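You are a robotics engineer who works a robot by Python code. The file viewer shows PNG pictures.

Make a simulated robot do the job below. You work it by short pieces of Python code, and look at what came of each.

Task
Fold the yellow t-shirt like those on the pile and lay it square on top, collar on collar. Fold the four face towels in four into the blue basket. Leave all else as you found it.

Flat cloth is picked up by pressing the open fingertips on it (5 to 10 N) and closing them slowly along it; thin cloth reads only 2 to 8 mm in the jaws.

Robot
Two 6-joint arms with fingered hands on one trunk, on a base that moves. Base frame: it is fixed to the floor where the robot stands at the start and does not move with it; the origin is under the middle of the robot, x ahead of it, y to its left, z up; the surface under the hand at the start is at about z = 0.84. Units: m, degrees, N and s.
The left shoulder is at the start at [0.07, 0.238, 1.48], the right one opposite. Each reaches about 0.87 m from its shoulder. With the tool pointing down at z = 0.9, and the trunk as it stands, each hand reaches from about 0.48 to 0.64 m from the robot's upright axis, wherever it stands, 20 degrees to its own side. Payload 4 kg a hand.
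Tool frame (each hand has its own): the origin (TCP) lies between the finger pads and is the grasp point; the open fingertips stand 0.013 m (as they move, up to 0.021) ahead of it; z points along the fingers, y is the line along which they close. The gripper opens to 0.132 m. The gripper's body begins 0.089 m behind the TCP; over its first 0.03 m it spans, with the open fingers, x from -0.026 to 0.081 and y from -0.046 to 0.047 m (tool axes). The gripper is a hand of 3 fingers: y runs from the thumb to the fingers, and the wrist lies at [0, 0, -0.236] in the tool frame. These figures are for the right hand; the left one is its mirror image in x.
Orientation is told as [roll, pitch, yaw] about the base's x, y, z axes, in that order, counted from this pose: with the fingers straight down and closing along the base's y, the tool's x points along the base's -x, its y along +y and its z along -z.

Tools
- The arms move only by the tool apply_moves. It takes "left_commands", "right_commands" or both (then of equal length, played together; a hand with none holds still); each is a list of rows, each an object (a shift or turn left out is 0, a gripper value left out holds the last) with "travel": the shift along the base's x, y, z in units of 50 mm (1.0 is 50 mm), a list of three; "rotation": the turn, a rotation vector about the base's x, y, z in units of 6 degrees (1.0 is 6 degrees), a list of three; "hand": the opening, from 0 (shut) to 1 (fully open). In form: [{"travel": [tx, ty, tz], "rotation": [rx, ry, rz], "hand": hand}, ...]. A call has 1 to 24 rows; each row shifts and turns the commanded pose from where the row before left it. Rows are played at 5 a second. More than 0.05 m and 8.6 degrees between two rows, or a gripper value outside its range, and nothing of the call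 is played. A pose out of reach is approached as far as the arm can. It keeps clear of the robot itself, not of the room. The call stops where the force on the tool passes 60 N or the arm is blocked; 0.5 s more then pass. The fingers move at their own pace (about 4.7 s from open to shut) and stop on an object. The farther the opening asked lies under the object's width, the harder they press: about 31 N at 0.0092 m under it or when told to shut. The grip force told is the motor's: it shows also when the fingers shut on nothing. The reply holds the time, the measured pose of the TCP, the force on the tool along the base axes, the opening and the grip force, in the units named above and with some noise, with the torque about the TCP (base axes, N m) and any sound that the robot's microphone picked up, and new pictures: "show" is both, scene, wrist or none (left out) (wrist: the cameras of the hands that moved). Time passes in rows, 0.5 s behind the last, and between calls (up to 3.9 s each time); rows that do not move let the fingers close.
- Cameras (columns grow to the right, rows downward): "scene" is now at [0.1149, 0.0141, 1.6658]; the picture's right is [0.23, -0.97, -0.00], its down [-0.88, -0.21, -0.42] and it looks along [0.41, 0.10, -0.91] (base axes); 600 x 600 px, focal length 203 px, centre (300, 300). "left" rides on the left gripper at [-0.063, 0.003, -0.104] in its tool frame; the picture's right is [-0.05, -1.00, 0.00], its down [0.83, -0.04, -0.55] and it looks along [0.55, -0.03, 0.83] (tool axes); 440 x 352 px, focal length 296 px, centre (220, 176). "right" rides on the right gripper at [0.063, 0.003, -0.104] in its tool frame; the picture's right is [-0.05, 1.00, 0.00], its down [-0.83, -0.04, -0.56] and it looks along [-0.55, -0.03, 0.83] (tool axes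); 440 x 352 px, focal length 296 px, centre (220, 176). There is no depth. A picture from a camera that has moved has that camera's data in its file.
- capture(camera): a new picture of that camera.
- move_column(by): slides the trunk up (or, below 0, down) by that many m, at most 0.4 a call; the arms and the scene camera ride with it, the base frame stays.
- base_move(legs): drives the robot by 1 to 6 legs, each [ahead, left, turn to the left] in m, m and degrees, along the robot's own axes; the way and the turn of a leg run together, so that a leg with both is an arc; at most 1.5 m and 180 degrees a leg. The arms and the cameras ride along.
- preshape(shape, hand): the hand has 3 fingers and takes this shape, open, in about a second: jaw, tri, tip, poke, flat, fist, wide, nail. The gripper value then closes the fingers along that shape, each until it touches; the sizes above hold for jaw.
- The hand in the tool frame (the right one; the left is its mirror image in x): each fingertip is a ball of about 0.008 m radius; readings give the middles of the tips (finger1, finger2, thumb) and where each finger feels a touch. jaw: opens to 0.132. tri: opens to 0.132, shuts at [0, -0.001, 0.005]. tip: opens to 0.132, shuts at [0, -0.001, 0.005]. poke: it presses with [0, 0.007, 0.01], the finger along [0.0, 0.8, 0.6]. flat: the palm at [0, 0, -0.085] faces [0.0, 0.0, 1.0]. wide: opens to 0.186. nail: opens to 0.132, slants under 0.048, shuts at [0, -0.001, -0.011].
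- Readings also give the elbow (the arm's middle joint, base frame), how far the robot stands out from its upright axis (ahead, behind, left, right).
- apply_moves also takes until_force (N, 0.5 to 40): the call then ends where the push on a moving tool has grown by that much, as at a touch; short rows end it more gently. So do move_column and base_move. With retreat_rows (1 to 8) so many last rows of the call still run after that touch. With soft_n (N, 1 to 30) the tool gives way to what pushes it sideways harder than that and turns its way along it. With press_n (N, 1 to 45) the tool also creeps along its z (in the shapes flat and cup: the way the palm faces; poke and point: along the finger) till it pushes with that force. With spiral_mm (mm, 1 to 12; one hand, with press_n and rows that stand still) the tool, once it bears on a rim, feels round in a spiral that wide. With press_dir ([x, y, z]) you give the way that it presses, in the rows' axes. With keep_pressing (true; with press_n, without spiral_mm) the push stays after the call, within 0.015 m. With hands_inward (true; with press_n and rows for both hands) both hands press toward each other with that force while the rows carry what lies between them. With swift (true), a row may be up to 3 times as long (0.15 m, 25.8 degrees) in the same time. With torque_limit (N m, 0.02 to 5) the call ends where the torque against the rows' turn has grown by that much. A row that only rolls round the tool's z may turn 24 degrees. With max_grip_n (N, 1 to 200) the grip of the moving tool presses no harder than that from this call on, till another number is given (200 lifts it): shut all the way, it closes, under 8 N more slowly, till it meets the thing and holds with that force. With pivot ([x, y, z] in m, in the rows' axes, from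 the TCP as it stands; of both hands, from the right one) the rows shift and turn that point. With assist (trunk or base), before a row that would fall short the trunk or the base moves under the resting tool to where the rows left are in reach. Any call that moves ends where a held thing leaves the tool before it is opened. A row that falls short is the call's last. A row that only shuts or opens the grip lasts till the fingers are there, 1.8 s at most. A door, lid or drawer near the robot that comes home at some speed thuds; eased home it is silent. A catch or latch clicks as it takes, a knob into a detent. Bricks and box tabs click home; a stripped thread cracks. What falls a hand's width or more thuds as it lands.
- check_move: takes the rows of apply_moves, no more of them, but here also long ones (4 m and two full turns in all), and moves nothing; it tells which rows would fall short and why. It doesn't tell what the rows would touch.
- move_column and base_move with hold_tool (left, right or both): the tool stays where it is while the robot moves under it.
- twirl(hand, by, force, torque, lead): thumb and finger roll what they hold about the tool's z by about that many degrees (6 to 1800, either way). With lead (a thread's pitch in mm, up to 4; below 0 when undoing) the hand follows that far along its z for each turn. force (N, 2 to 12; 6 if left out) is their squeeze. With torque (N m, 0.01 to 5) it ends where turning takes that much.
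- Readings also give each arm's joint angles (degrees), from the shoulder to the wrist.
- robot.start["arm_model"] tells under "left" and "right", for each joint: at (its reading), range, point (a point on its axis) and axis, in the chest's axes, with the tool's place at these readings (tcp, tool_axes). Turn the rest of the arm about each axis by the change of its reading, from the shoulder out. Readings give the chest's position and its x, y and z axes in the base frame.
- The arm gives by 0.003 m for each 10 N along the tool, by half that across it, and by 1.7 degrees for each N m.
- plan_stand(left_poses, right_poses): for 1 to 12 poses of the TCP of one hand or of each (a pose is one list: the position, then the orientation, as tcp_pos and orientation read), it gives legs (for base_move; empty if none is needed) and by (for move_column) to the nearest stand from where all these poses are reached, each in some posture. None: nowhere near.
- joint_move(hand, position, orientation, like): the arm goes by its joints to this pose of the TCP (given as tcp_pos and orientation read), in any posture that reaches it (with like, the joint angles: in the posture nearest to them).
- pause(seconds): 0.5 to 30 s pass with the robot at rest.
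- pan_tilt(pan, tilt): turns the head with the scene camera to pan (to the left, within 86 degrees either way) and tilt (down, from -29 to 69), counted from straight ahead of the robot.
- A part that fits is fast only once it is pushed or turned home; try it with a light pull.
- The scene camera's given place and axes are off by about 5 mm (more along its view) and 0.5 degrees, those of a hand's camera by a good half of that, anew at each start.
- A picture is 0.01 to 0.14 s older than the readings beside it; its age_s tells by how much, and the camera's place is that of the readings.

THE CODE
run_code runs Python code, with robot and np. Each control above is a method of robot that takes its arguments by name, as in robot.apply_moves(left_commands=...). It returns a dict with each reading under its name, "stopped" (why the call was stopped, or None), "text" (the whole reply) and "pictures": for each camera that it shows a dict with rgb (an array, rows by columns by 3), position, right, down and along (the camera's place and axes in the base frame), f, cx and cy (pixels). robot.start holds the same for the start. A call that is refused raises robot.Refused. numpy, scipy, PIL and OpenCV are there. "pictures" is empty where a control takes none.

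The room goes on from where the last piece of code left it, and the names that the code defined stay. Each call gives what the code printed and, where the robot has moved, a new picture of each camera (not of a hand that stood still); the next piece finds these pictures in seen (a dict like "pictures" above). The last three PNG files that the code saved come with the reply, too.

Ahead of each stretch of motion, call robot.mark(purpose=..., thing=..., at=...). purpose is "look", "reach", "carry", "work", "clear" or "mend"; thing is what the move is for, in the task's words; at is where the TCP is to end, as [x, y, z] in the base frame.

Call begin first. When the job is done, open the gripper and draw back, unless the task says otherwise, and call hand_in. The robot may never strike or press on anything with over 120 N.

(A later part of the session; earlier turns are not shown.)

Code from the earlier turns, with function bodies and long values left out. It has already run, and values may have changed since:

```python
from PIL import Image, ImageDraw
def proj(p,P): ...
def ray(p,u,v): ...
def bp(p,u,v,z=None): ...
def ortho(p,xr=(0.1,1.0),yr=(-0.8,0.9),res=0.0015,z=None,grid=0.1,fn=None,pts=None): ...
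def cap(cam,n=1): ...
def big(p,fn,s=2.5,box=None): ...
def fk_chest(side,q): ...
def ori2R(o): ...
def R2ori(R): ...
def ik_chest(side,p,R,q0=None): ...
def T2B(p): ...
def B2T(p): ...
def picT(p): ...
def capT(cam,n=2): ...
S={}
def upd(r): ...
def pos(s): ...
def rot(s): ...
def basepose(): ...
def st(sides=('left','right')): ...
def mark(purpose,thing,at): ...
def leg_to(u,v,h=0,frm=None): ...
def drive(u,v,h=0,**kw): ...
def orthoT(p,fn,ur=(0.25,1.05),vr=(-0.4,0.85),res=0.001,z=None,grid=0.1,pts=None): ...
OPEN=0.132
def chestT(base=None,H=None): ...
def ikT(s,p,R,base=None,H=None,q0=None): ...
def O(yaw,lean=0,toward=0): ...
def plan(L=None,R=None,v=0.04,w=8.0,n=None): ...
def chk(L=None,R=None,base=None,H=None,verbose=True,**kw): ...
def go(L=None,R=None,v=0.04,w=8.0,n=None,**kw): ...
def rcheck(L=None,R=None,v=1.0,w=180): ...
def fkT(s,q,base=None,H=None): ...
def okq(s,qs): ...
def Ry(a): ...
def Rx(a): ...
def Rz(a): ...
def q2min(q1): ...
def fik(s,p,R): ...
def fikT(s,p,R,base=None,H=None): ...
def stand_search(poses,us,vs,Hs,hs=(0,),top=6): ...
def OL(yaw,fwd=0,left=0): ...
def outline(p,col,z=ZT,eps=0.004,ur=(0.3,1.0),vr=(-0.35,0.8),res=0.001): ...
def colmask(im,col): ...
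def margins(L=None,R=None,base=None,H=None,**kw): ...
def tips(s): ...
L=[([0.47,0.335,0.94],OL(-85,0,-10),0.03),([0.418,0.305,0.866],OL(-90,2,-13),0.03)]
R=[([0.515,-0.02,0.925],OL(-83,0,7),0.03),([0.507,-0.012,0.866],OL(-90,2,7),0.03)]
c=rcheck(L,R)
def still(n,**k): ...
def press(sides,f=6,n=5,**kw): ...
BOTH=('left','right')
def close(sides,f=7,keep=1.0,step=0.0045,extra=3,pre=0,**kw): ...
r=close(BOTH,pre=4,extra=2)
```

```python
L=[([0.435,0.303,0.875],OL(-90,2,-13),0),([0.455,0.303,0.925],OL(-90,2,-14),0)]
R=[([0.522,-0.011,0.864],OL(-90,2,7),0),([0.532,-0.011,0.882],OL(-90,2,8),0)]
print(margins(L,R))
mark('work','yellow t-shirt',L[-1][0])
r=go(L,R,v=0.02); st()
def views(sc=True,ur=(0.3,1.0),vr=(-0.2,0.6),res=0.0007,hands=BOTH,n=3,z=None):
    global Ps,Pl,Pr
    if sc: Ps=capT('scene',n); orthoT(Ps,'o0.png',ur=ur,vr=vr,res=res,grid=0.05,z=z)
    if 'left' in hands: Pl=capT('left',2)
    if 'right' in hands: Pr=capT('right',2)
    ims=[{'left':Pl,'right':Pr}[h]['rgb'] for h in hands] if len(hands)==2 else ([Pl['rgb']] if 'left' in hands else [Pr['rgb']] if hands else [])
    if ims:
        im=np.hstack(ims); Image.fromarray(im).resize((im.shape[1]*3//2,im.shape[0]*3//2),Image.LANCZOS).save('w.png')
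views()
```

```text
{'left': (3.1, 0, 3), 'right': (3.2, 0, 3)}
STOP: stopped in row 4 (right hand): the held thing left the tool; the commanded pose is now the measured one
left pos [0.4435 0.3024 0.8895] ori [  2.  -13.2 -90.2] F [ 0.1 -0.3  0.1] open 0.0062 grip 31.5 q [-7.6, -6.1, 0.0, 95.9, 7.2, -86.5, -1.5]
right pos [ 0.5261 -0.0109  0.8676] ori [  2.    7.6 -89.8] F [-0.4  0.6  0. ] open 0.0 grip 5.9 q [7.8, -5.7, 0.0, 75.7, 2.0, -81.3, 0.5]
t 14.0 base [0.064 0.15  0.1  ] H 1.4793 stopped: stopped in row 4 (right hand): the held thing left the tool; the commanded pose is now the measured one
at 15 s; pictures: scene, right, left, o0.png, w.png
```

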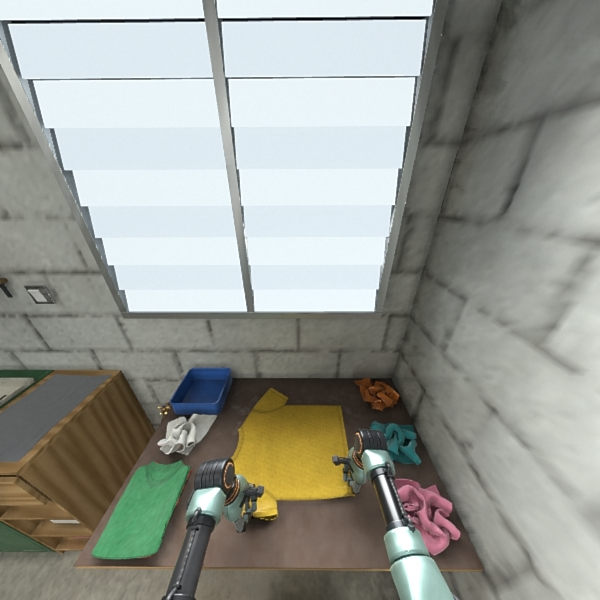

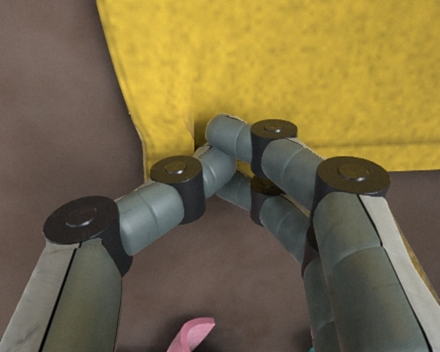

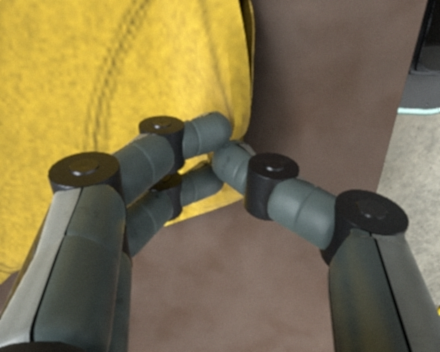

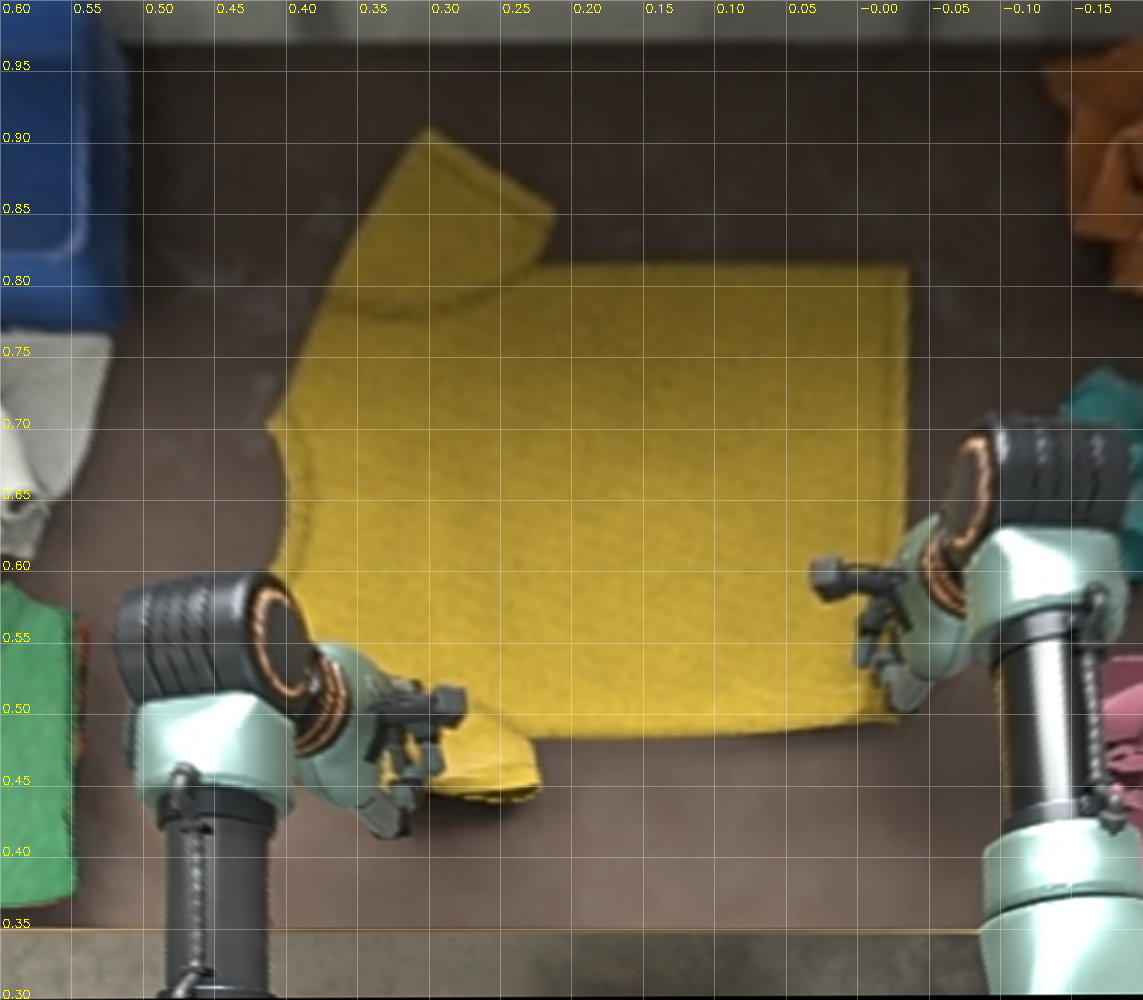

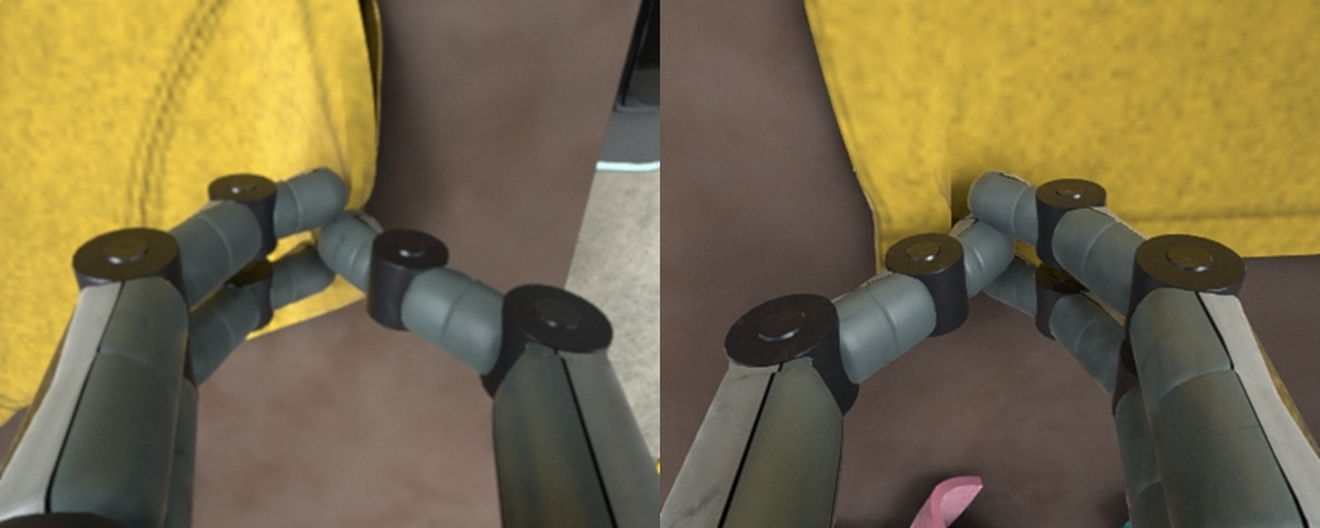

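```python
for uv in [(145,175),(142,135),(98,5),(400,170),(300,172)]: print(bp(Pr,*uv,0.843).round(3))
R=[([0.531,-0.011,0.868],OL(-90,3,3),0.04),([0.531,-0.011,0.860],OL(-90,3,3),0.04)]
print(margins(None,R,n=[7,1])); c=rcheck(None,R); print(c['text'])
mark('mend','yellow t-shirt',R[-1][0])
r=go(None,R,n=[7,1]); st(['right'])
r=press(['right'],f=9,n=6); st(['right']); print(tips('right').round(4))
```

```text
[ 0.488 -0.027  0.843]
[ 0.49  -0.006  0.843]
[0.481 0.048 0.843]
[ 0.618 -0.033  0.843]
[ 0.567 -0.031  0.843]
{'right': (1.0, 6, 8)}
every row is in reach
right fingertips at the last pose, as now bent (base frame): [[0.519, -0.134, 0.856], [0.513, -0.157, 0.855], [0.511, -0.144, 0.859]]
right pos [ 0.5316 -0.0108  0.8604] ori [  2.7   3.  -90.2] F [-0.2  0.3  0.1] open 0.0403 grip 0.1 q [8.7, -8.1, 0.0, 73.2, -5.2, -79.0, 2.3]
t 16.9 base [0.063 0.15  0.1  ] H 1.4794 stopped: None
right pos [ 0.5314 -0.0097  0.856 ] ori [  2.7   3.1 -89.8] F [-2.5  1.2  9. ] open 0.0409 grip 0.0 q [9.2, -7.9, 0.0, 71.5, -4.8, -78.1, 2.1]
t 18.6 base [0.063 0.15  0.1  ] H 1.4794 stopped: None
[[ 0.5593  0.0027  0.8539]
 [ 0.5596 -0.0218  0.8521]
 [ 0.5029 -0.0099  0.8508]]
at 19 s; pictures: scene, right
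```

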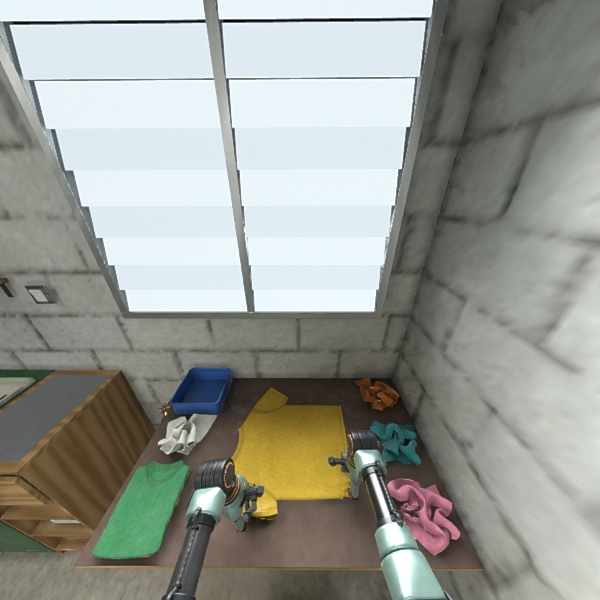

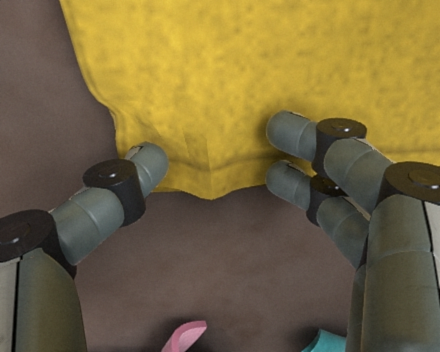

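```python
r=close(['right'],f=8,extra=2); st(['right']); print(tips('right').round(4), S['right_fingertips'])
pa=capT('right',1)
p0=pos('right')
r=go(None,[(p0+[0.003,0,0.012],None,0),(p0+[0.008,0,0.028],OL(-90,2,4),0)],v=0.012); st(['right']); print(S['right_fingertips'])
pb=capT('right',1)
Image.fromarray(np.hstack([pa['rgb'],pb['rgb']])).resize((1320,528),Image.LANCZOS).save('w.png')
```

```text
right pos [ 0.5491 -0.0105  0.8531] ori [  2.9   3.  -89.7] F [-4.8 -0.1  8.3] open 0.0094 grip 30.9 q [12.9, -7.5, 0.0, 66.3, -4.5, -76.3, 2.4]
t 21.4 base [0.063 0.15  0.1  ] H 1.4794 stopped: None
[[ 0.5564  0.0017  0.8505]
 [ 0.5539 -0.0219  0.8509]
 [ 0.543  -0.0105  0.8535]] [[0.012, 0.0072, 0.0036], [-0.0115, 0.0047, 0.0018], [0.0001, -0.0061, -0.0007]]
right pos [ 0.5587 -0.0108  0.8778] ori [  2.2   3.8 -90. ] F [-0.1  0.5 -0.1] open 0.0076 grip 30.9 q [13.7, -7.3, 0.0, 70.1, -3.4, -81.5, 2.3]
t 22.7 base [0.063 0.15  0.1  ] H 1.4793 stopped: None
[[0.012, 0.0072, 0.0036], [-0.0115, 0.0047, 0.0018], [-0.0001, -0.0051, 0.0]]
at 23 s; pictures: scene, right, w.png
```

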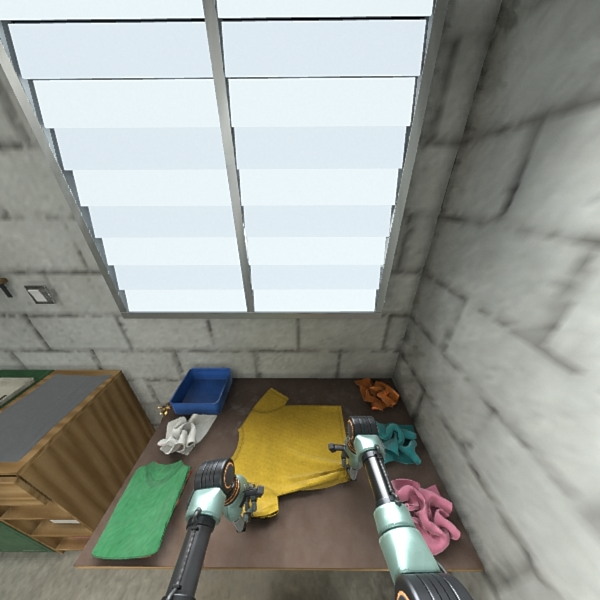

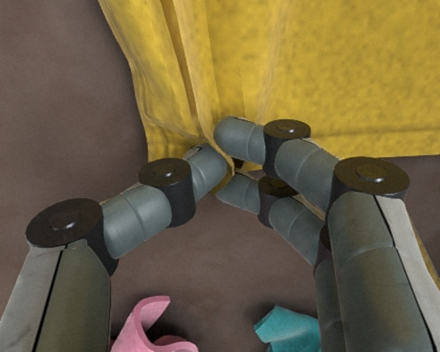

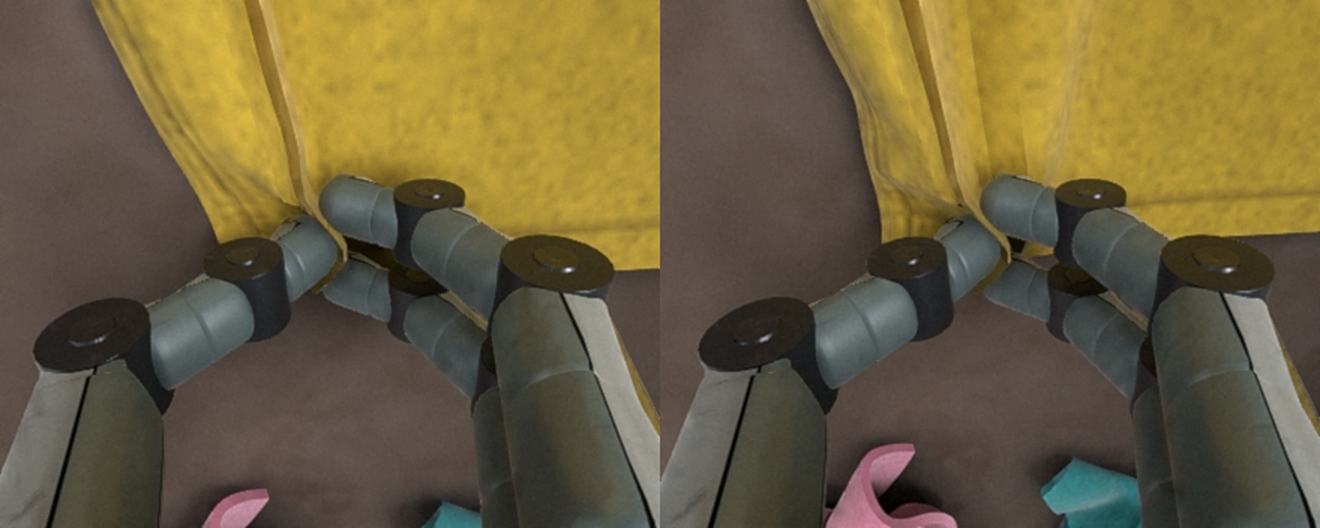

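```python
poses=[('left',pos('left'),OL(-90,0,-22)),('left',[0.56,0.303,0.975],OL(-90,3,-20)),('left',[0.68,0.303,0.865],OL(-90,12,-15)),
       ('right',[0.497,0.004,0.856],OL(0,-5,2)),('right',[0.497,0.022,0.854],OL(0,-5,2)),('right',[0.56,0.01,0.915],OL(0,0,8)),('right',[0.63,0.005,0.865],OL(0,10,5))]
print(stand_search(poses,np.arange(0.02,0.11,0.01),np.arange(0.15,0.22,0.005),[1.48],top=10))
for b in [(0.063,0.18,0),(0.063,0.19,0),(0.063,0.195,0)]:
    print([round(fikT(s,p_,R_,b)[1],1) for s,p_,R_ in poses])
```

```text
[(1.4, 0.06, 0.19, 1.48, 0), (1.2, 0.07, 0.195, 1.48, 0), (1.2, 0.07, 0.19, 1.48, 0), (0.9, 0.08, 0.19, 1.48, 0), (0.9, 0.06, 0.195, 1.48, 0), (0.8, 0.08, 0.195, 1.48, 0), (0.8, 0.06, 0.185, 1.48, 0), (0.7, 0.09, 0.19, 1.48, 0), (0.6, 0.07, 0.185, 1.48, 0), (0.5, 0.09, 0.195, 1.48, 0)]
[np.float64(4.2), np.float64(3.7), np.float64(4.2), np.float64(2.3), np.float64(0.1), np.float64(4.7), np.float64(5.8)]
[np.float64(2.5), np.float64(2.1), np.float64(3.7), np.float64(3.6), np.float64(1.4), np.float64(6.0), np.float64(6.9)]
[np.float64(1.7), np.float64(1.4), np.float64(3.4), np.float64(4.3), np.float64(2.0), np.float64(6.7), np.float64(7.4)]
at 23 s; pictures: none, as the robot has not moved
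```

```python
mark('mend','yellow t-shirt',[0.497,0.004,0.866])
pl0=pos('left')
r=go([(pl0,OL(-90,1,-18),0),(pl0,OL(-90,0,-22),0),(pl0,None,0)],
     [([0.545,-0.011,0.858],OL(-90,2,4),0),([0.527,-0.011,0.858],OL(-90,2,4),0.04),([0.522,-0.011,0.88],OL(-80,0,4),0.04)],n=[2,7,1]); st()
r=drive(0.063,0.19,0,hold_tool='left'); st()
R=[([0.497,0.004,0.872],OL(0,-5,2),0.04)]
c=rcheck(None,R); print(c['text'])
r=go(None,R,w=8.4); st()
views()
```

```text
left pos [0.443  0.3023 0.8893] ori [  0.1 -21.8 -90. ] F [ 0.1 -0.2  0. ] open 0.0051 grip 31.4 q [-6.1, -0.1, 0.0, 92.8, 21.7, -86.8, -1.4]
right pos [ 0.5216 -0.011   0.8809] ori [  0.8   4.4 -80.2] F [0.1 0.1 0. ] open 0.0391 grip 0.0 q [8.0, -7.6, 0.0, 77.8, -3.1, -85.7, -8.3]
t 25.7 base [0.063 0.15  0.1  ] H 1.4793 stopped: None
left pos [0.4437 0.3011 0.8894] ori [  0.1 -21.8 -90.1] F [-0.  -0.2 -0.1] open 0.0051 grip 31.1 q [-6.0, -6.7, 0.0, 92.3, 15.2, -86.5, -1.8]
right pos [0.5214 0.0265 0.8807] ori [  0.8   4.4 -80.4] F [0.1 0.1 0.1] open 0.04 grip 0.1 q [8.1, -7.6, 0.0, 77.8, -3.1, -85.7, -8.3]
t 27.3 base [0.062 0.191 0.3  ] H 1.4794 stopped: None
every row is in reach
right fingertips at the last pose, as now bent (base frame): [[0.477, -0.091, 0.869], [0.501, -0.096, 0.867], [0.475, -0.148, 0.867]]
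left pos [0.4438 0.3021 0.8893] ori [  0.1 -21.8 -90.1] F [ 0.2 -0.3 -0.2] open 0.0051 grip 30.9 q [-6.0, -6.6, 0.0, 92.3, 15.2, -86.5, -1.8]
right pos [0.4973 0.0044 0.8718] ori [2.  5.2 0.1] F [0.5 0.1 0. ] open 0.04 grip 0.0 q [7.9, -5.8, 0.0, 76.6, -3.7, -89.6, -88.7]
t 30.1 base [0.062 0.191 0.3  ] H 1.4794 stopped: None
at 30 s; pictures: scene, right, left, o0.png, w.png
```

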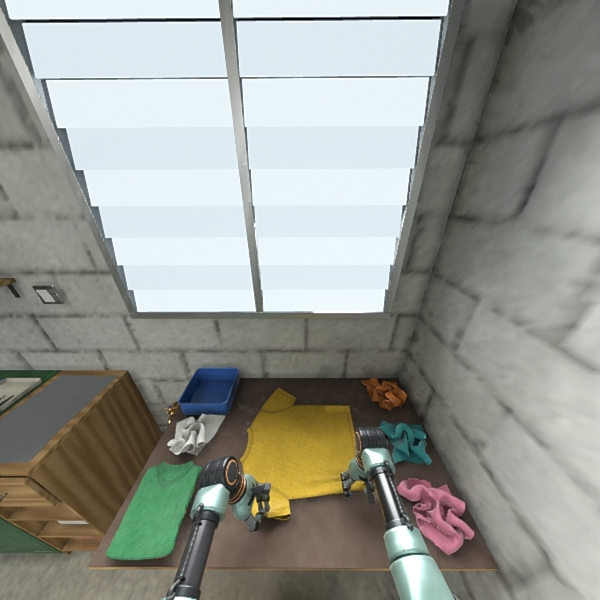

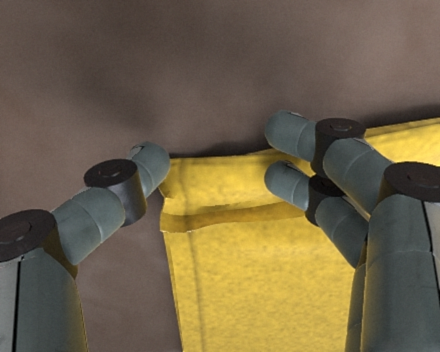

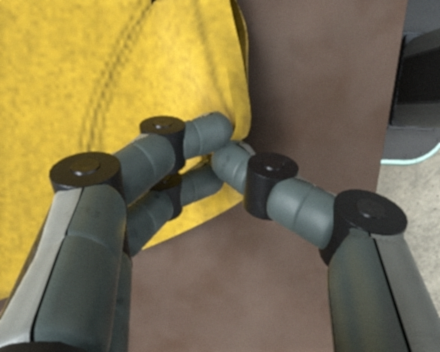

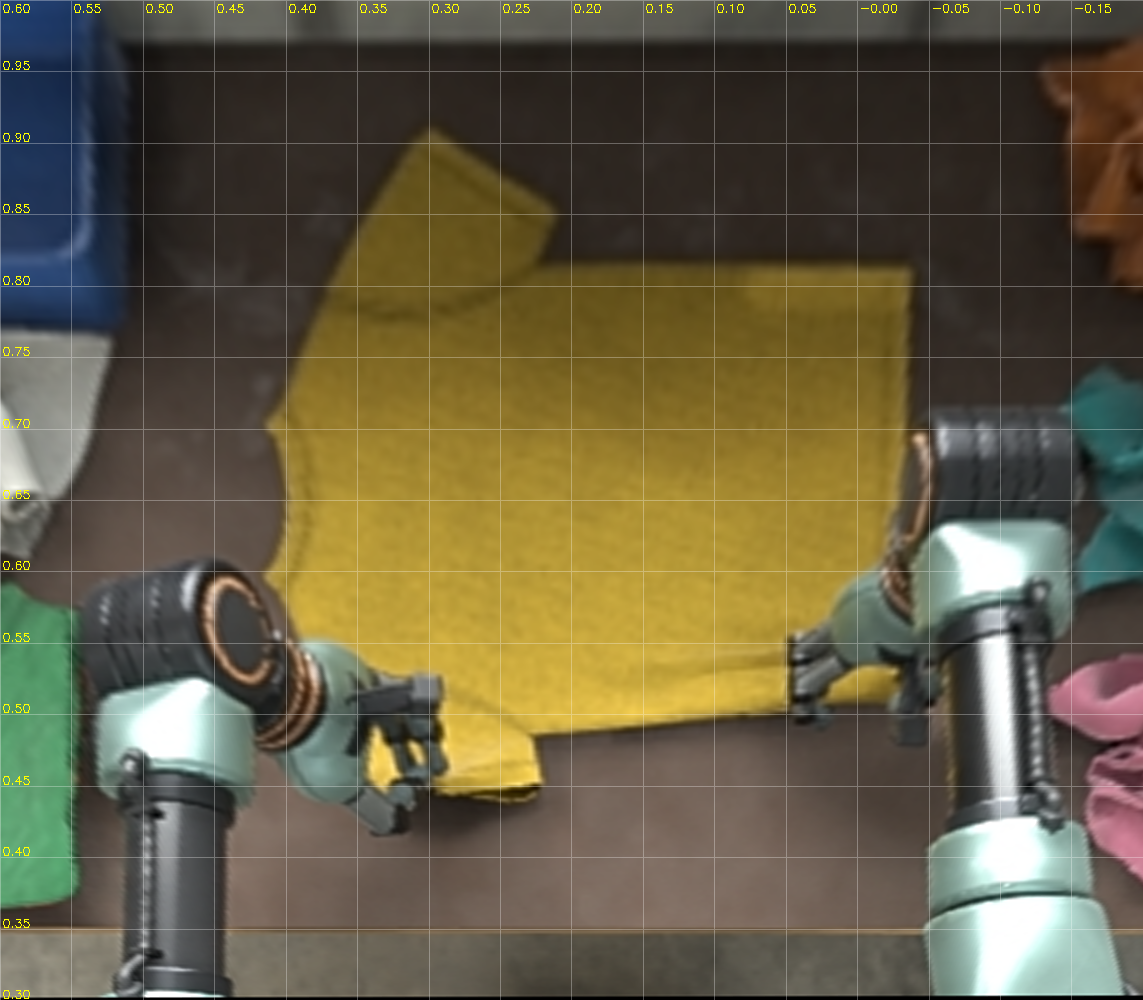

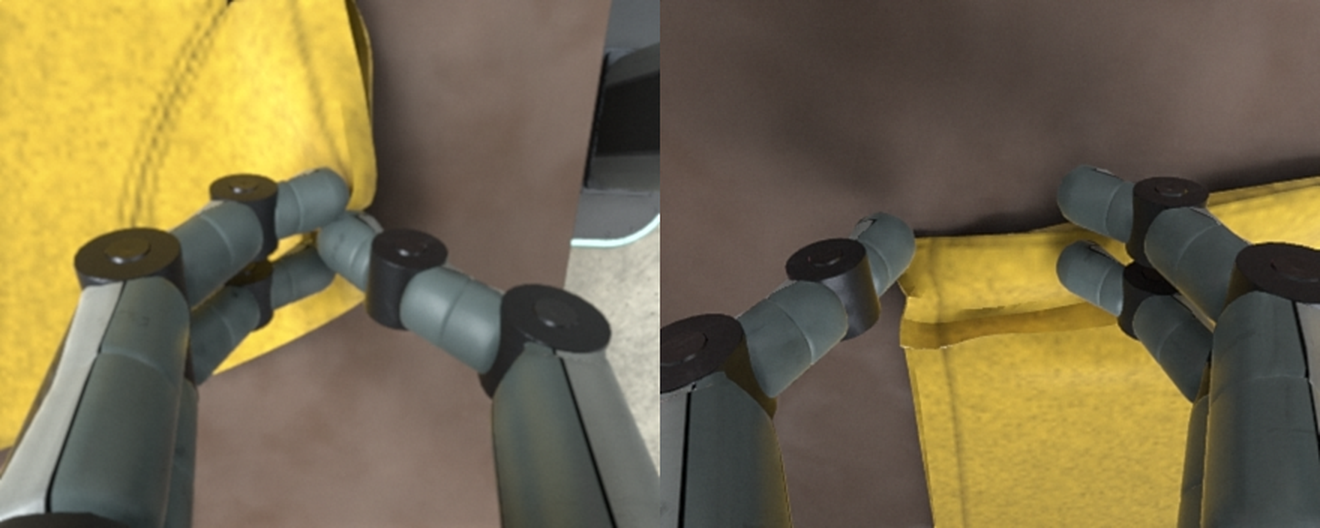

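```python
for uv in [(170,157),(240,155),(280,148),(400,124),(160,228),(240,222),(180,350)]: print(bp(Pr,*uv,0.844).round(3))
e=bp(Pr,240,155,0.844); cn=bp(Pr,168,157,0.844)
tgt=np.array([e[0]+0.008,cn[1]+0.008+0.0285,0.861]); print(tgt)
mark('mend','yellow t-shirt',tgt)
r=go(None,[(tgt+[0,0,0.006],OL(0,-3,2),0.04),(tgt,OL(0,-3,2),0.04)],v=0.025)
r=press(['right'],f=9,n=6); st(['right']); print(tips('right').round(4))
```

```text
[ 0.506 -0.022  0.844]
[0.507 0.014 0.844]
[0.505 0.034 0.844]
[0.496 0.093 0.844]
[ 0.55  -0.033  0.844]
[0.549 0.013 0.844]
[ 0.668 -0.035  0.844]
[0.51509729 0.01387005 0.861     ]
right pos [0.5149 0.0143 0.8555] ori [1.7 2.9 0. ] F [-2.6 -0.2 10.1] open 0.0407 grip 0.1 q [10.6, -6.7, 0.0, 70.0, -4.7, -83.5, -87.8]
t 32.4 base [0.062 0.191 0.3  ] H 1.4794 stopped: None
[[ 0.5027  0.0425  0.8525]
 [ 0.5264  0.0411  0.8511]
 [ 0.5145 -0.0148  0.8511]]
at 32 s; pictures: scene, right
```

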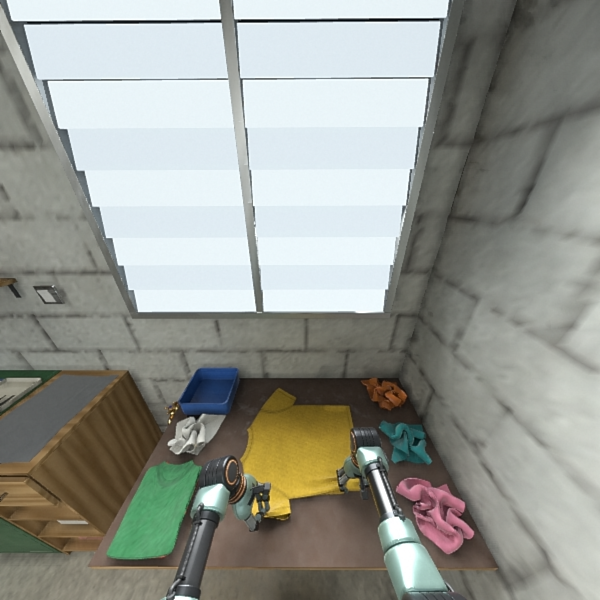

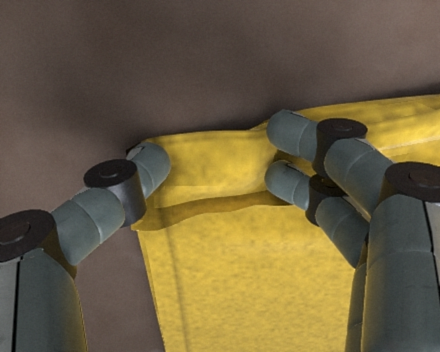

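```python
r=close(['right'],f=8,keep=0.5,extra=2); st(['right']); print(S['right_fingertips'])
pa=capT('right',1)
mark('work','yellow t-shirt',[0.50,0.303,0.955])
L=[([0.455,0.303,0.915],OL(-90,0,-22),0),([0.495,0.303,0.955],OL(-90,1,-22),0)]
R=[([0.512,0.018,0.875],OL(0,-3,4),0),([0.53,0.010,0.905],OL(0,-2,5),0)]
print(margins(L,R))
r=go(L,R,v=0.02); st()
views()
```

```text
right pos [0.5152 0.0226 0.8531] ori [2.1 2.6 0.1] F [-0.3 -0.5  9.2] open 0.0078 grip 30.8 q [10.5, -7.6, 0.0, 69.5, -5.3, -82.6, -87.7]
t 37.0 base [0.062 0.191 0.3  ] H 1.4794 stopped: None
[[0.0122, 0.0064, 0.0031], [-0.0119, 0.0073, 0.0024], [-0.0003, -0.0056, 0.0008]]
{'left': (2.4, 1, 3), 'right': (2.8, 0, 3)}
left pos [0.4957 0.3023 0.9546] ori [  0.9 -22.  -90.4] F [ 0.2 -0.7 -0.2] open 0.0051 grip 31.2 q [2.0, -6.8, 0.0, 95.6, 15.4, -96.4, 1.8]
right pos [0.5286 0.0108 0.9025] ori [5.1 2.1 0.3] F [ 0.2  0.8 -0.1] open 0.0076 grip 31.4 q [10.5, -5.1, 0.0, 79.1, 0.2, -91.5, -89.2]
t 38.6 base [0.062 0.191 0.3  ] H 1.4793 stopped: None
at 39 s; pictures: scene, right, left, o0.png, w.png
```

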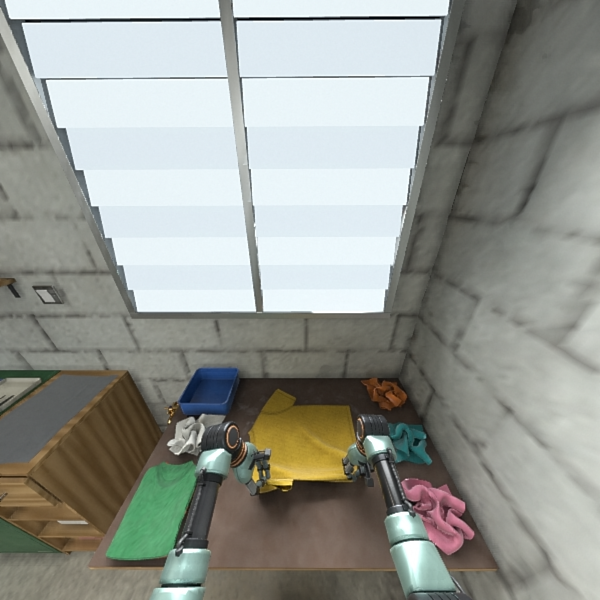

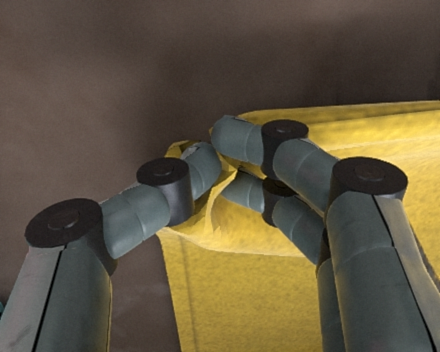

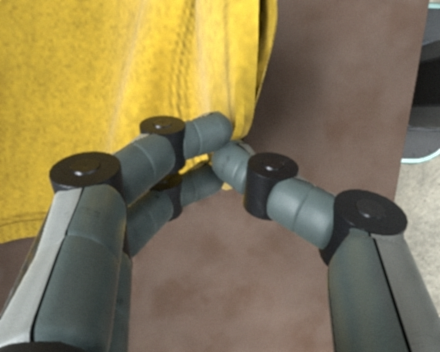

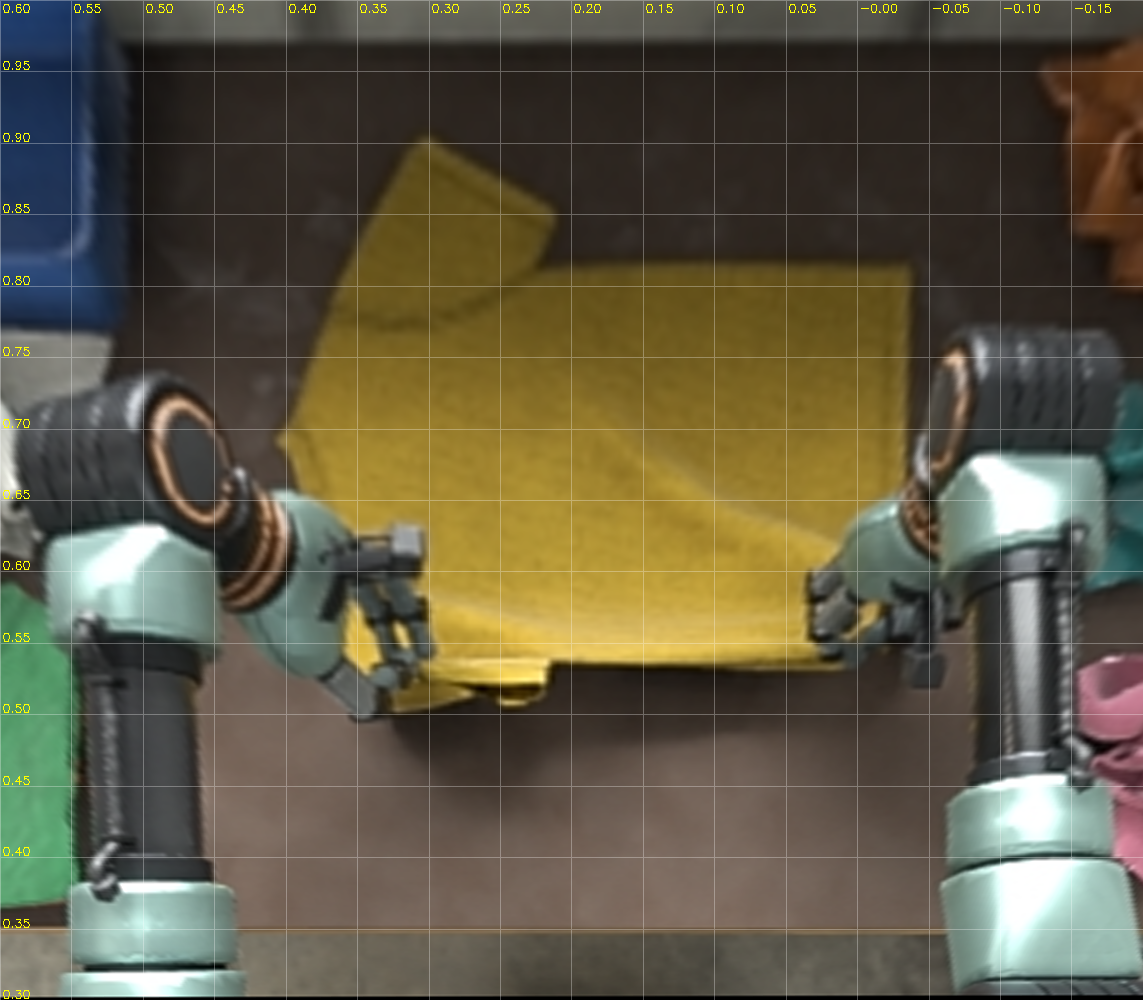

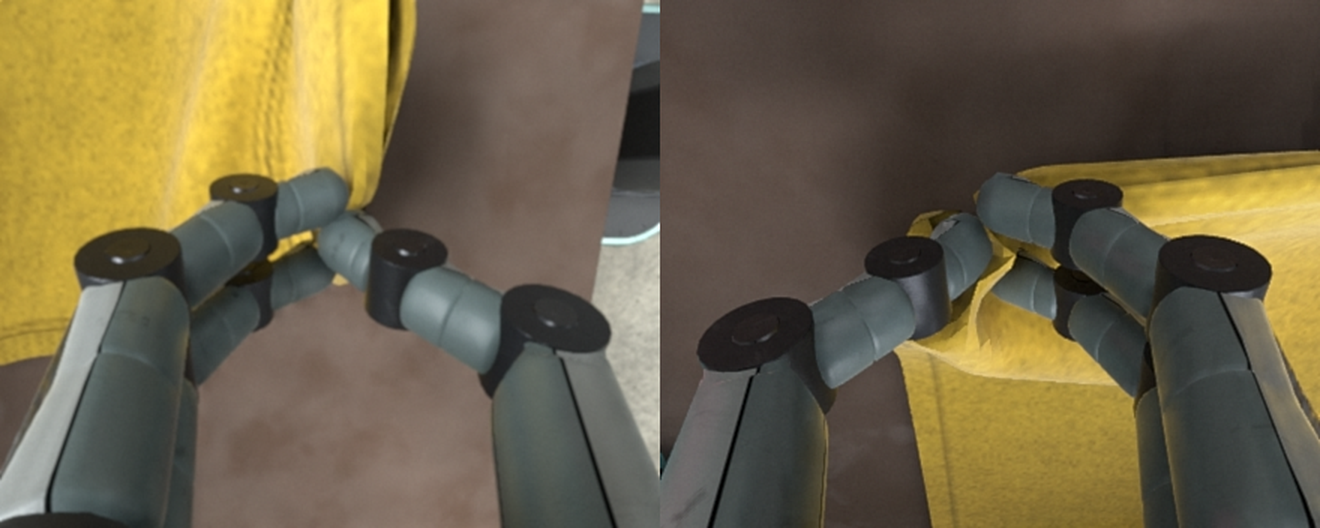

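```python
L=[([0.555,0.303,0.966],OL(-90,3,-21),0),([0.615,0.302,0.945],OL(-90,6,-19),0),([0.66,0.301,0.905],OL(-90,9,-17),0),([0.68,0.300,0.875],OL(-90,11,-15),0)]
R=[([0.56,0.014,0.907],OL(0,0,5),0),([0.59,0.014,0.900],OL(0,0,5),0),([0.612,0.014,0.884],OL(0,1,5),0),([0.622,0.014,0.872],OL(0,2,4),0)]
print(margins(L,R))
mark('work','yellow t-shirt',L[-1][0])
r=go(L,R,v=0.025); st()
views()
```

```text
{'left': (2.6, 0, 7), 'right': (4.1, 1, 7)}
left pos [0.6795 0.3004 0.875 ] ori [ 11.5 -15.1 -91.5] F [-0.  -0.3  0.2] open 0.0048 grip 30.3 q [37.6, -6.3, 0.0, 30.3, 11.3, -56.2, -2.0]
right pos [0.6225 0.0144 0.8715] ori [ 4.2 -1.8 -0.1] F [-0.2  0.6 -0.2] open 0.0076 grip 31.1 q [28.9, -4.5, 0.0, 47.0, 0.2, -73.8, -87.9]
t 42.2 base [0.062 0.191 0.3  ] H 1.4793 stopped: None
at 42 s; pictures: scene, right, left, o0.png, w.png
```

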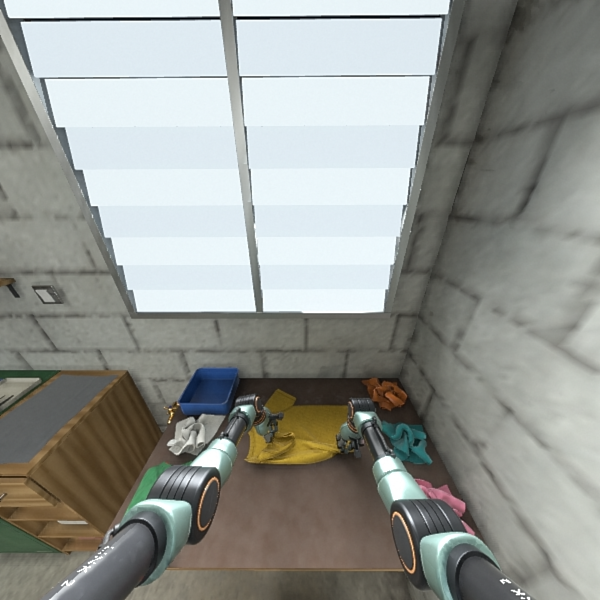

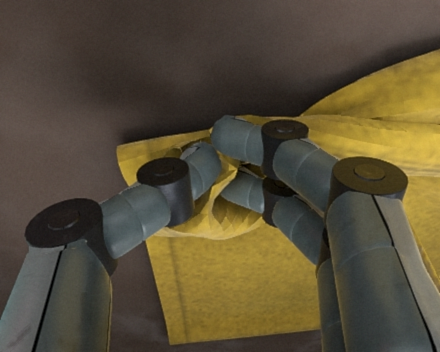

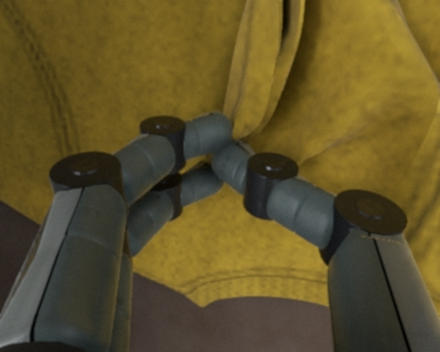

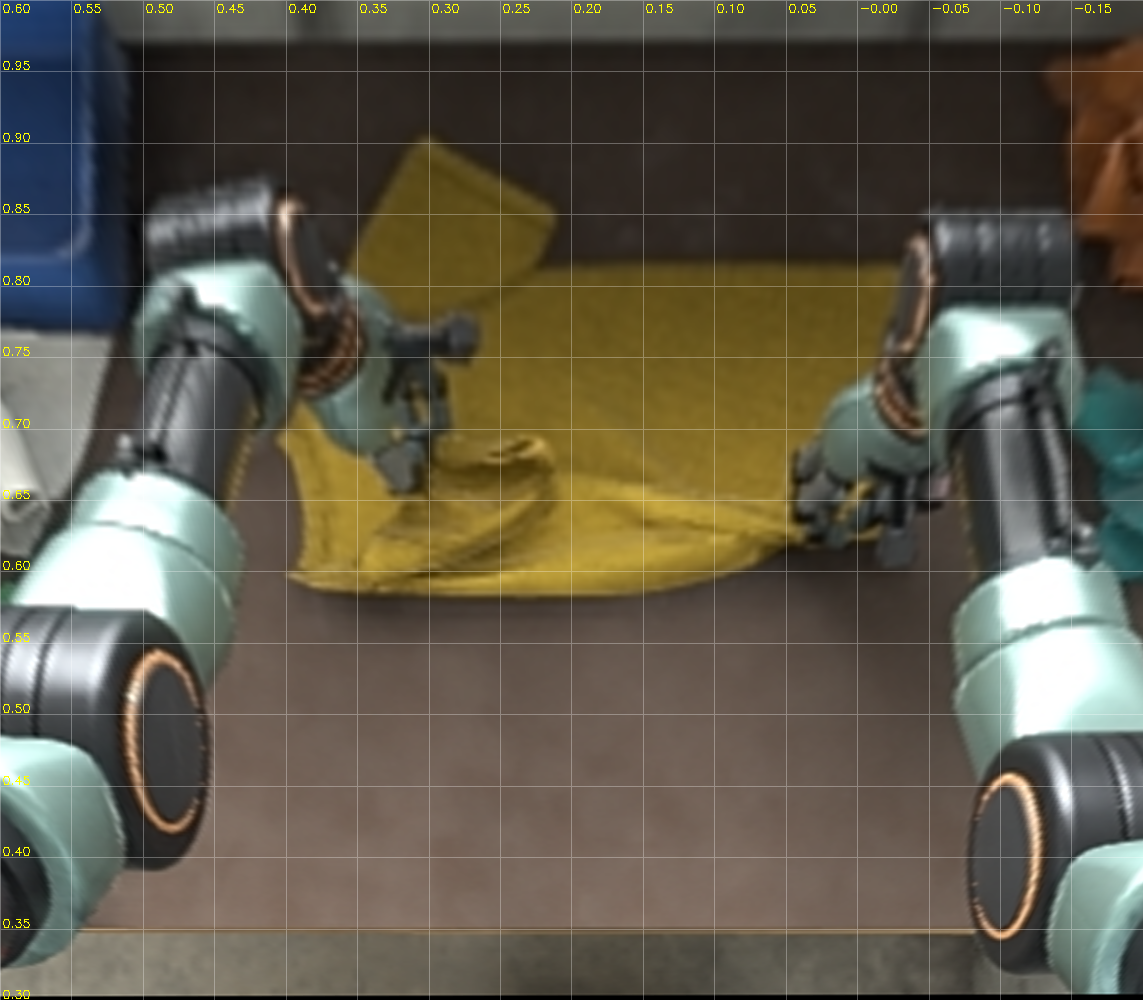

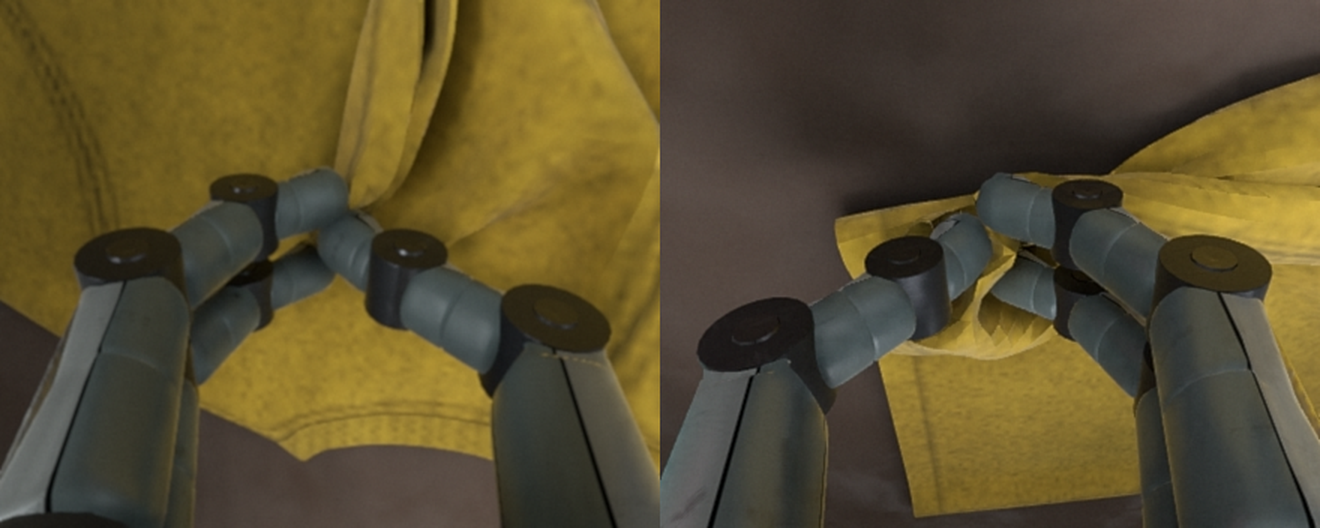

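```python
L=[([0.63,0.302,0.925],OL(-90,6,-19),0),([0.56,0.303,0.955],OL(-90,3,-21),0),([0.49,0.304,0.935],OL(-90,0,-22),0),([0.445,0.306,0.895],OL(-90,0,-22),0),([0.428,0.306,0.875],OL(-90,0,-22),0)]
R=[([0.60,0.014,0.895],OL(0,0,5),0),([0.565,0.014,0.907],OL(0,0,5),0),([0.525,0.014,0.895],OL(0,-1,5),0),([0.50,0.014,0.872],OL(0,-2,4),0),([0.490,0.016,0.858],OL(0,-2,3),0)]
print(margins(L,R))
mark('mend','yellow t-shirt',R[-1][0])
r=go(L,R,v=0.03); st()
views()
```

```text
{'left': (2.9, 5, 9), 'right': (2.2, 8, 9)}
left pos [0.4283 0.305  0.8754] ori [ -0.4 -21.8 -89.9] F [ 0.2 -0.6 -0.1] open 0.0046 grip 31.3 q [-7.9, -6.1, 0.0, 91.7, 15.8, -84.5, -2.5]
right pos [0.4897 0.0165 0.8584] ori [2.8 2.  0. ] F [0.5 0.3 0.4] open 0.0076 grip 30.6 q [4.5, -7.1, 0.0, 78.1, -4.2, -84.5, -88.7]
t 46.1 base [0.062 0.191 0.3  ] H 1.4794 stopped: None
at 46 s; pictures: scene, right, left, o0.png, w.png
```

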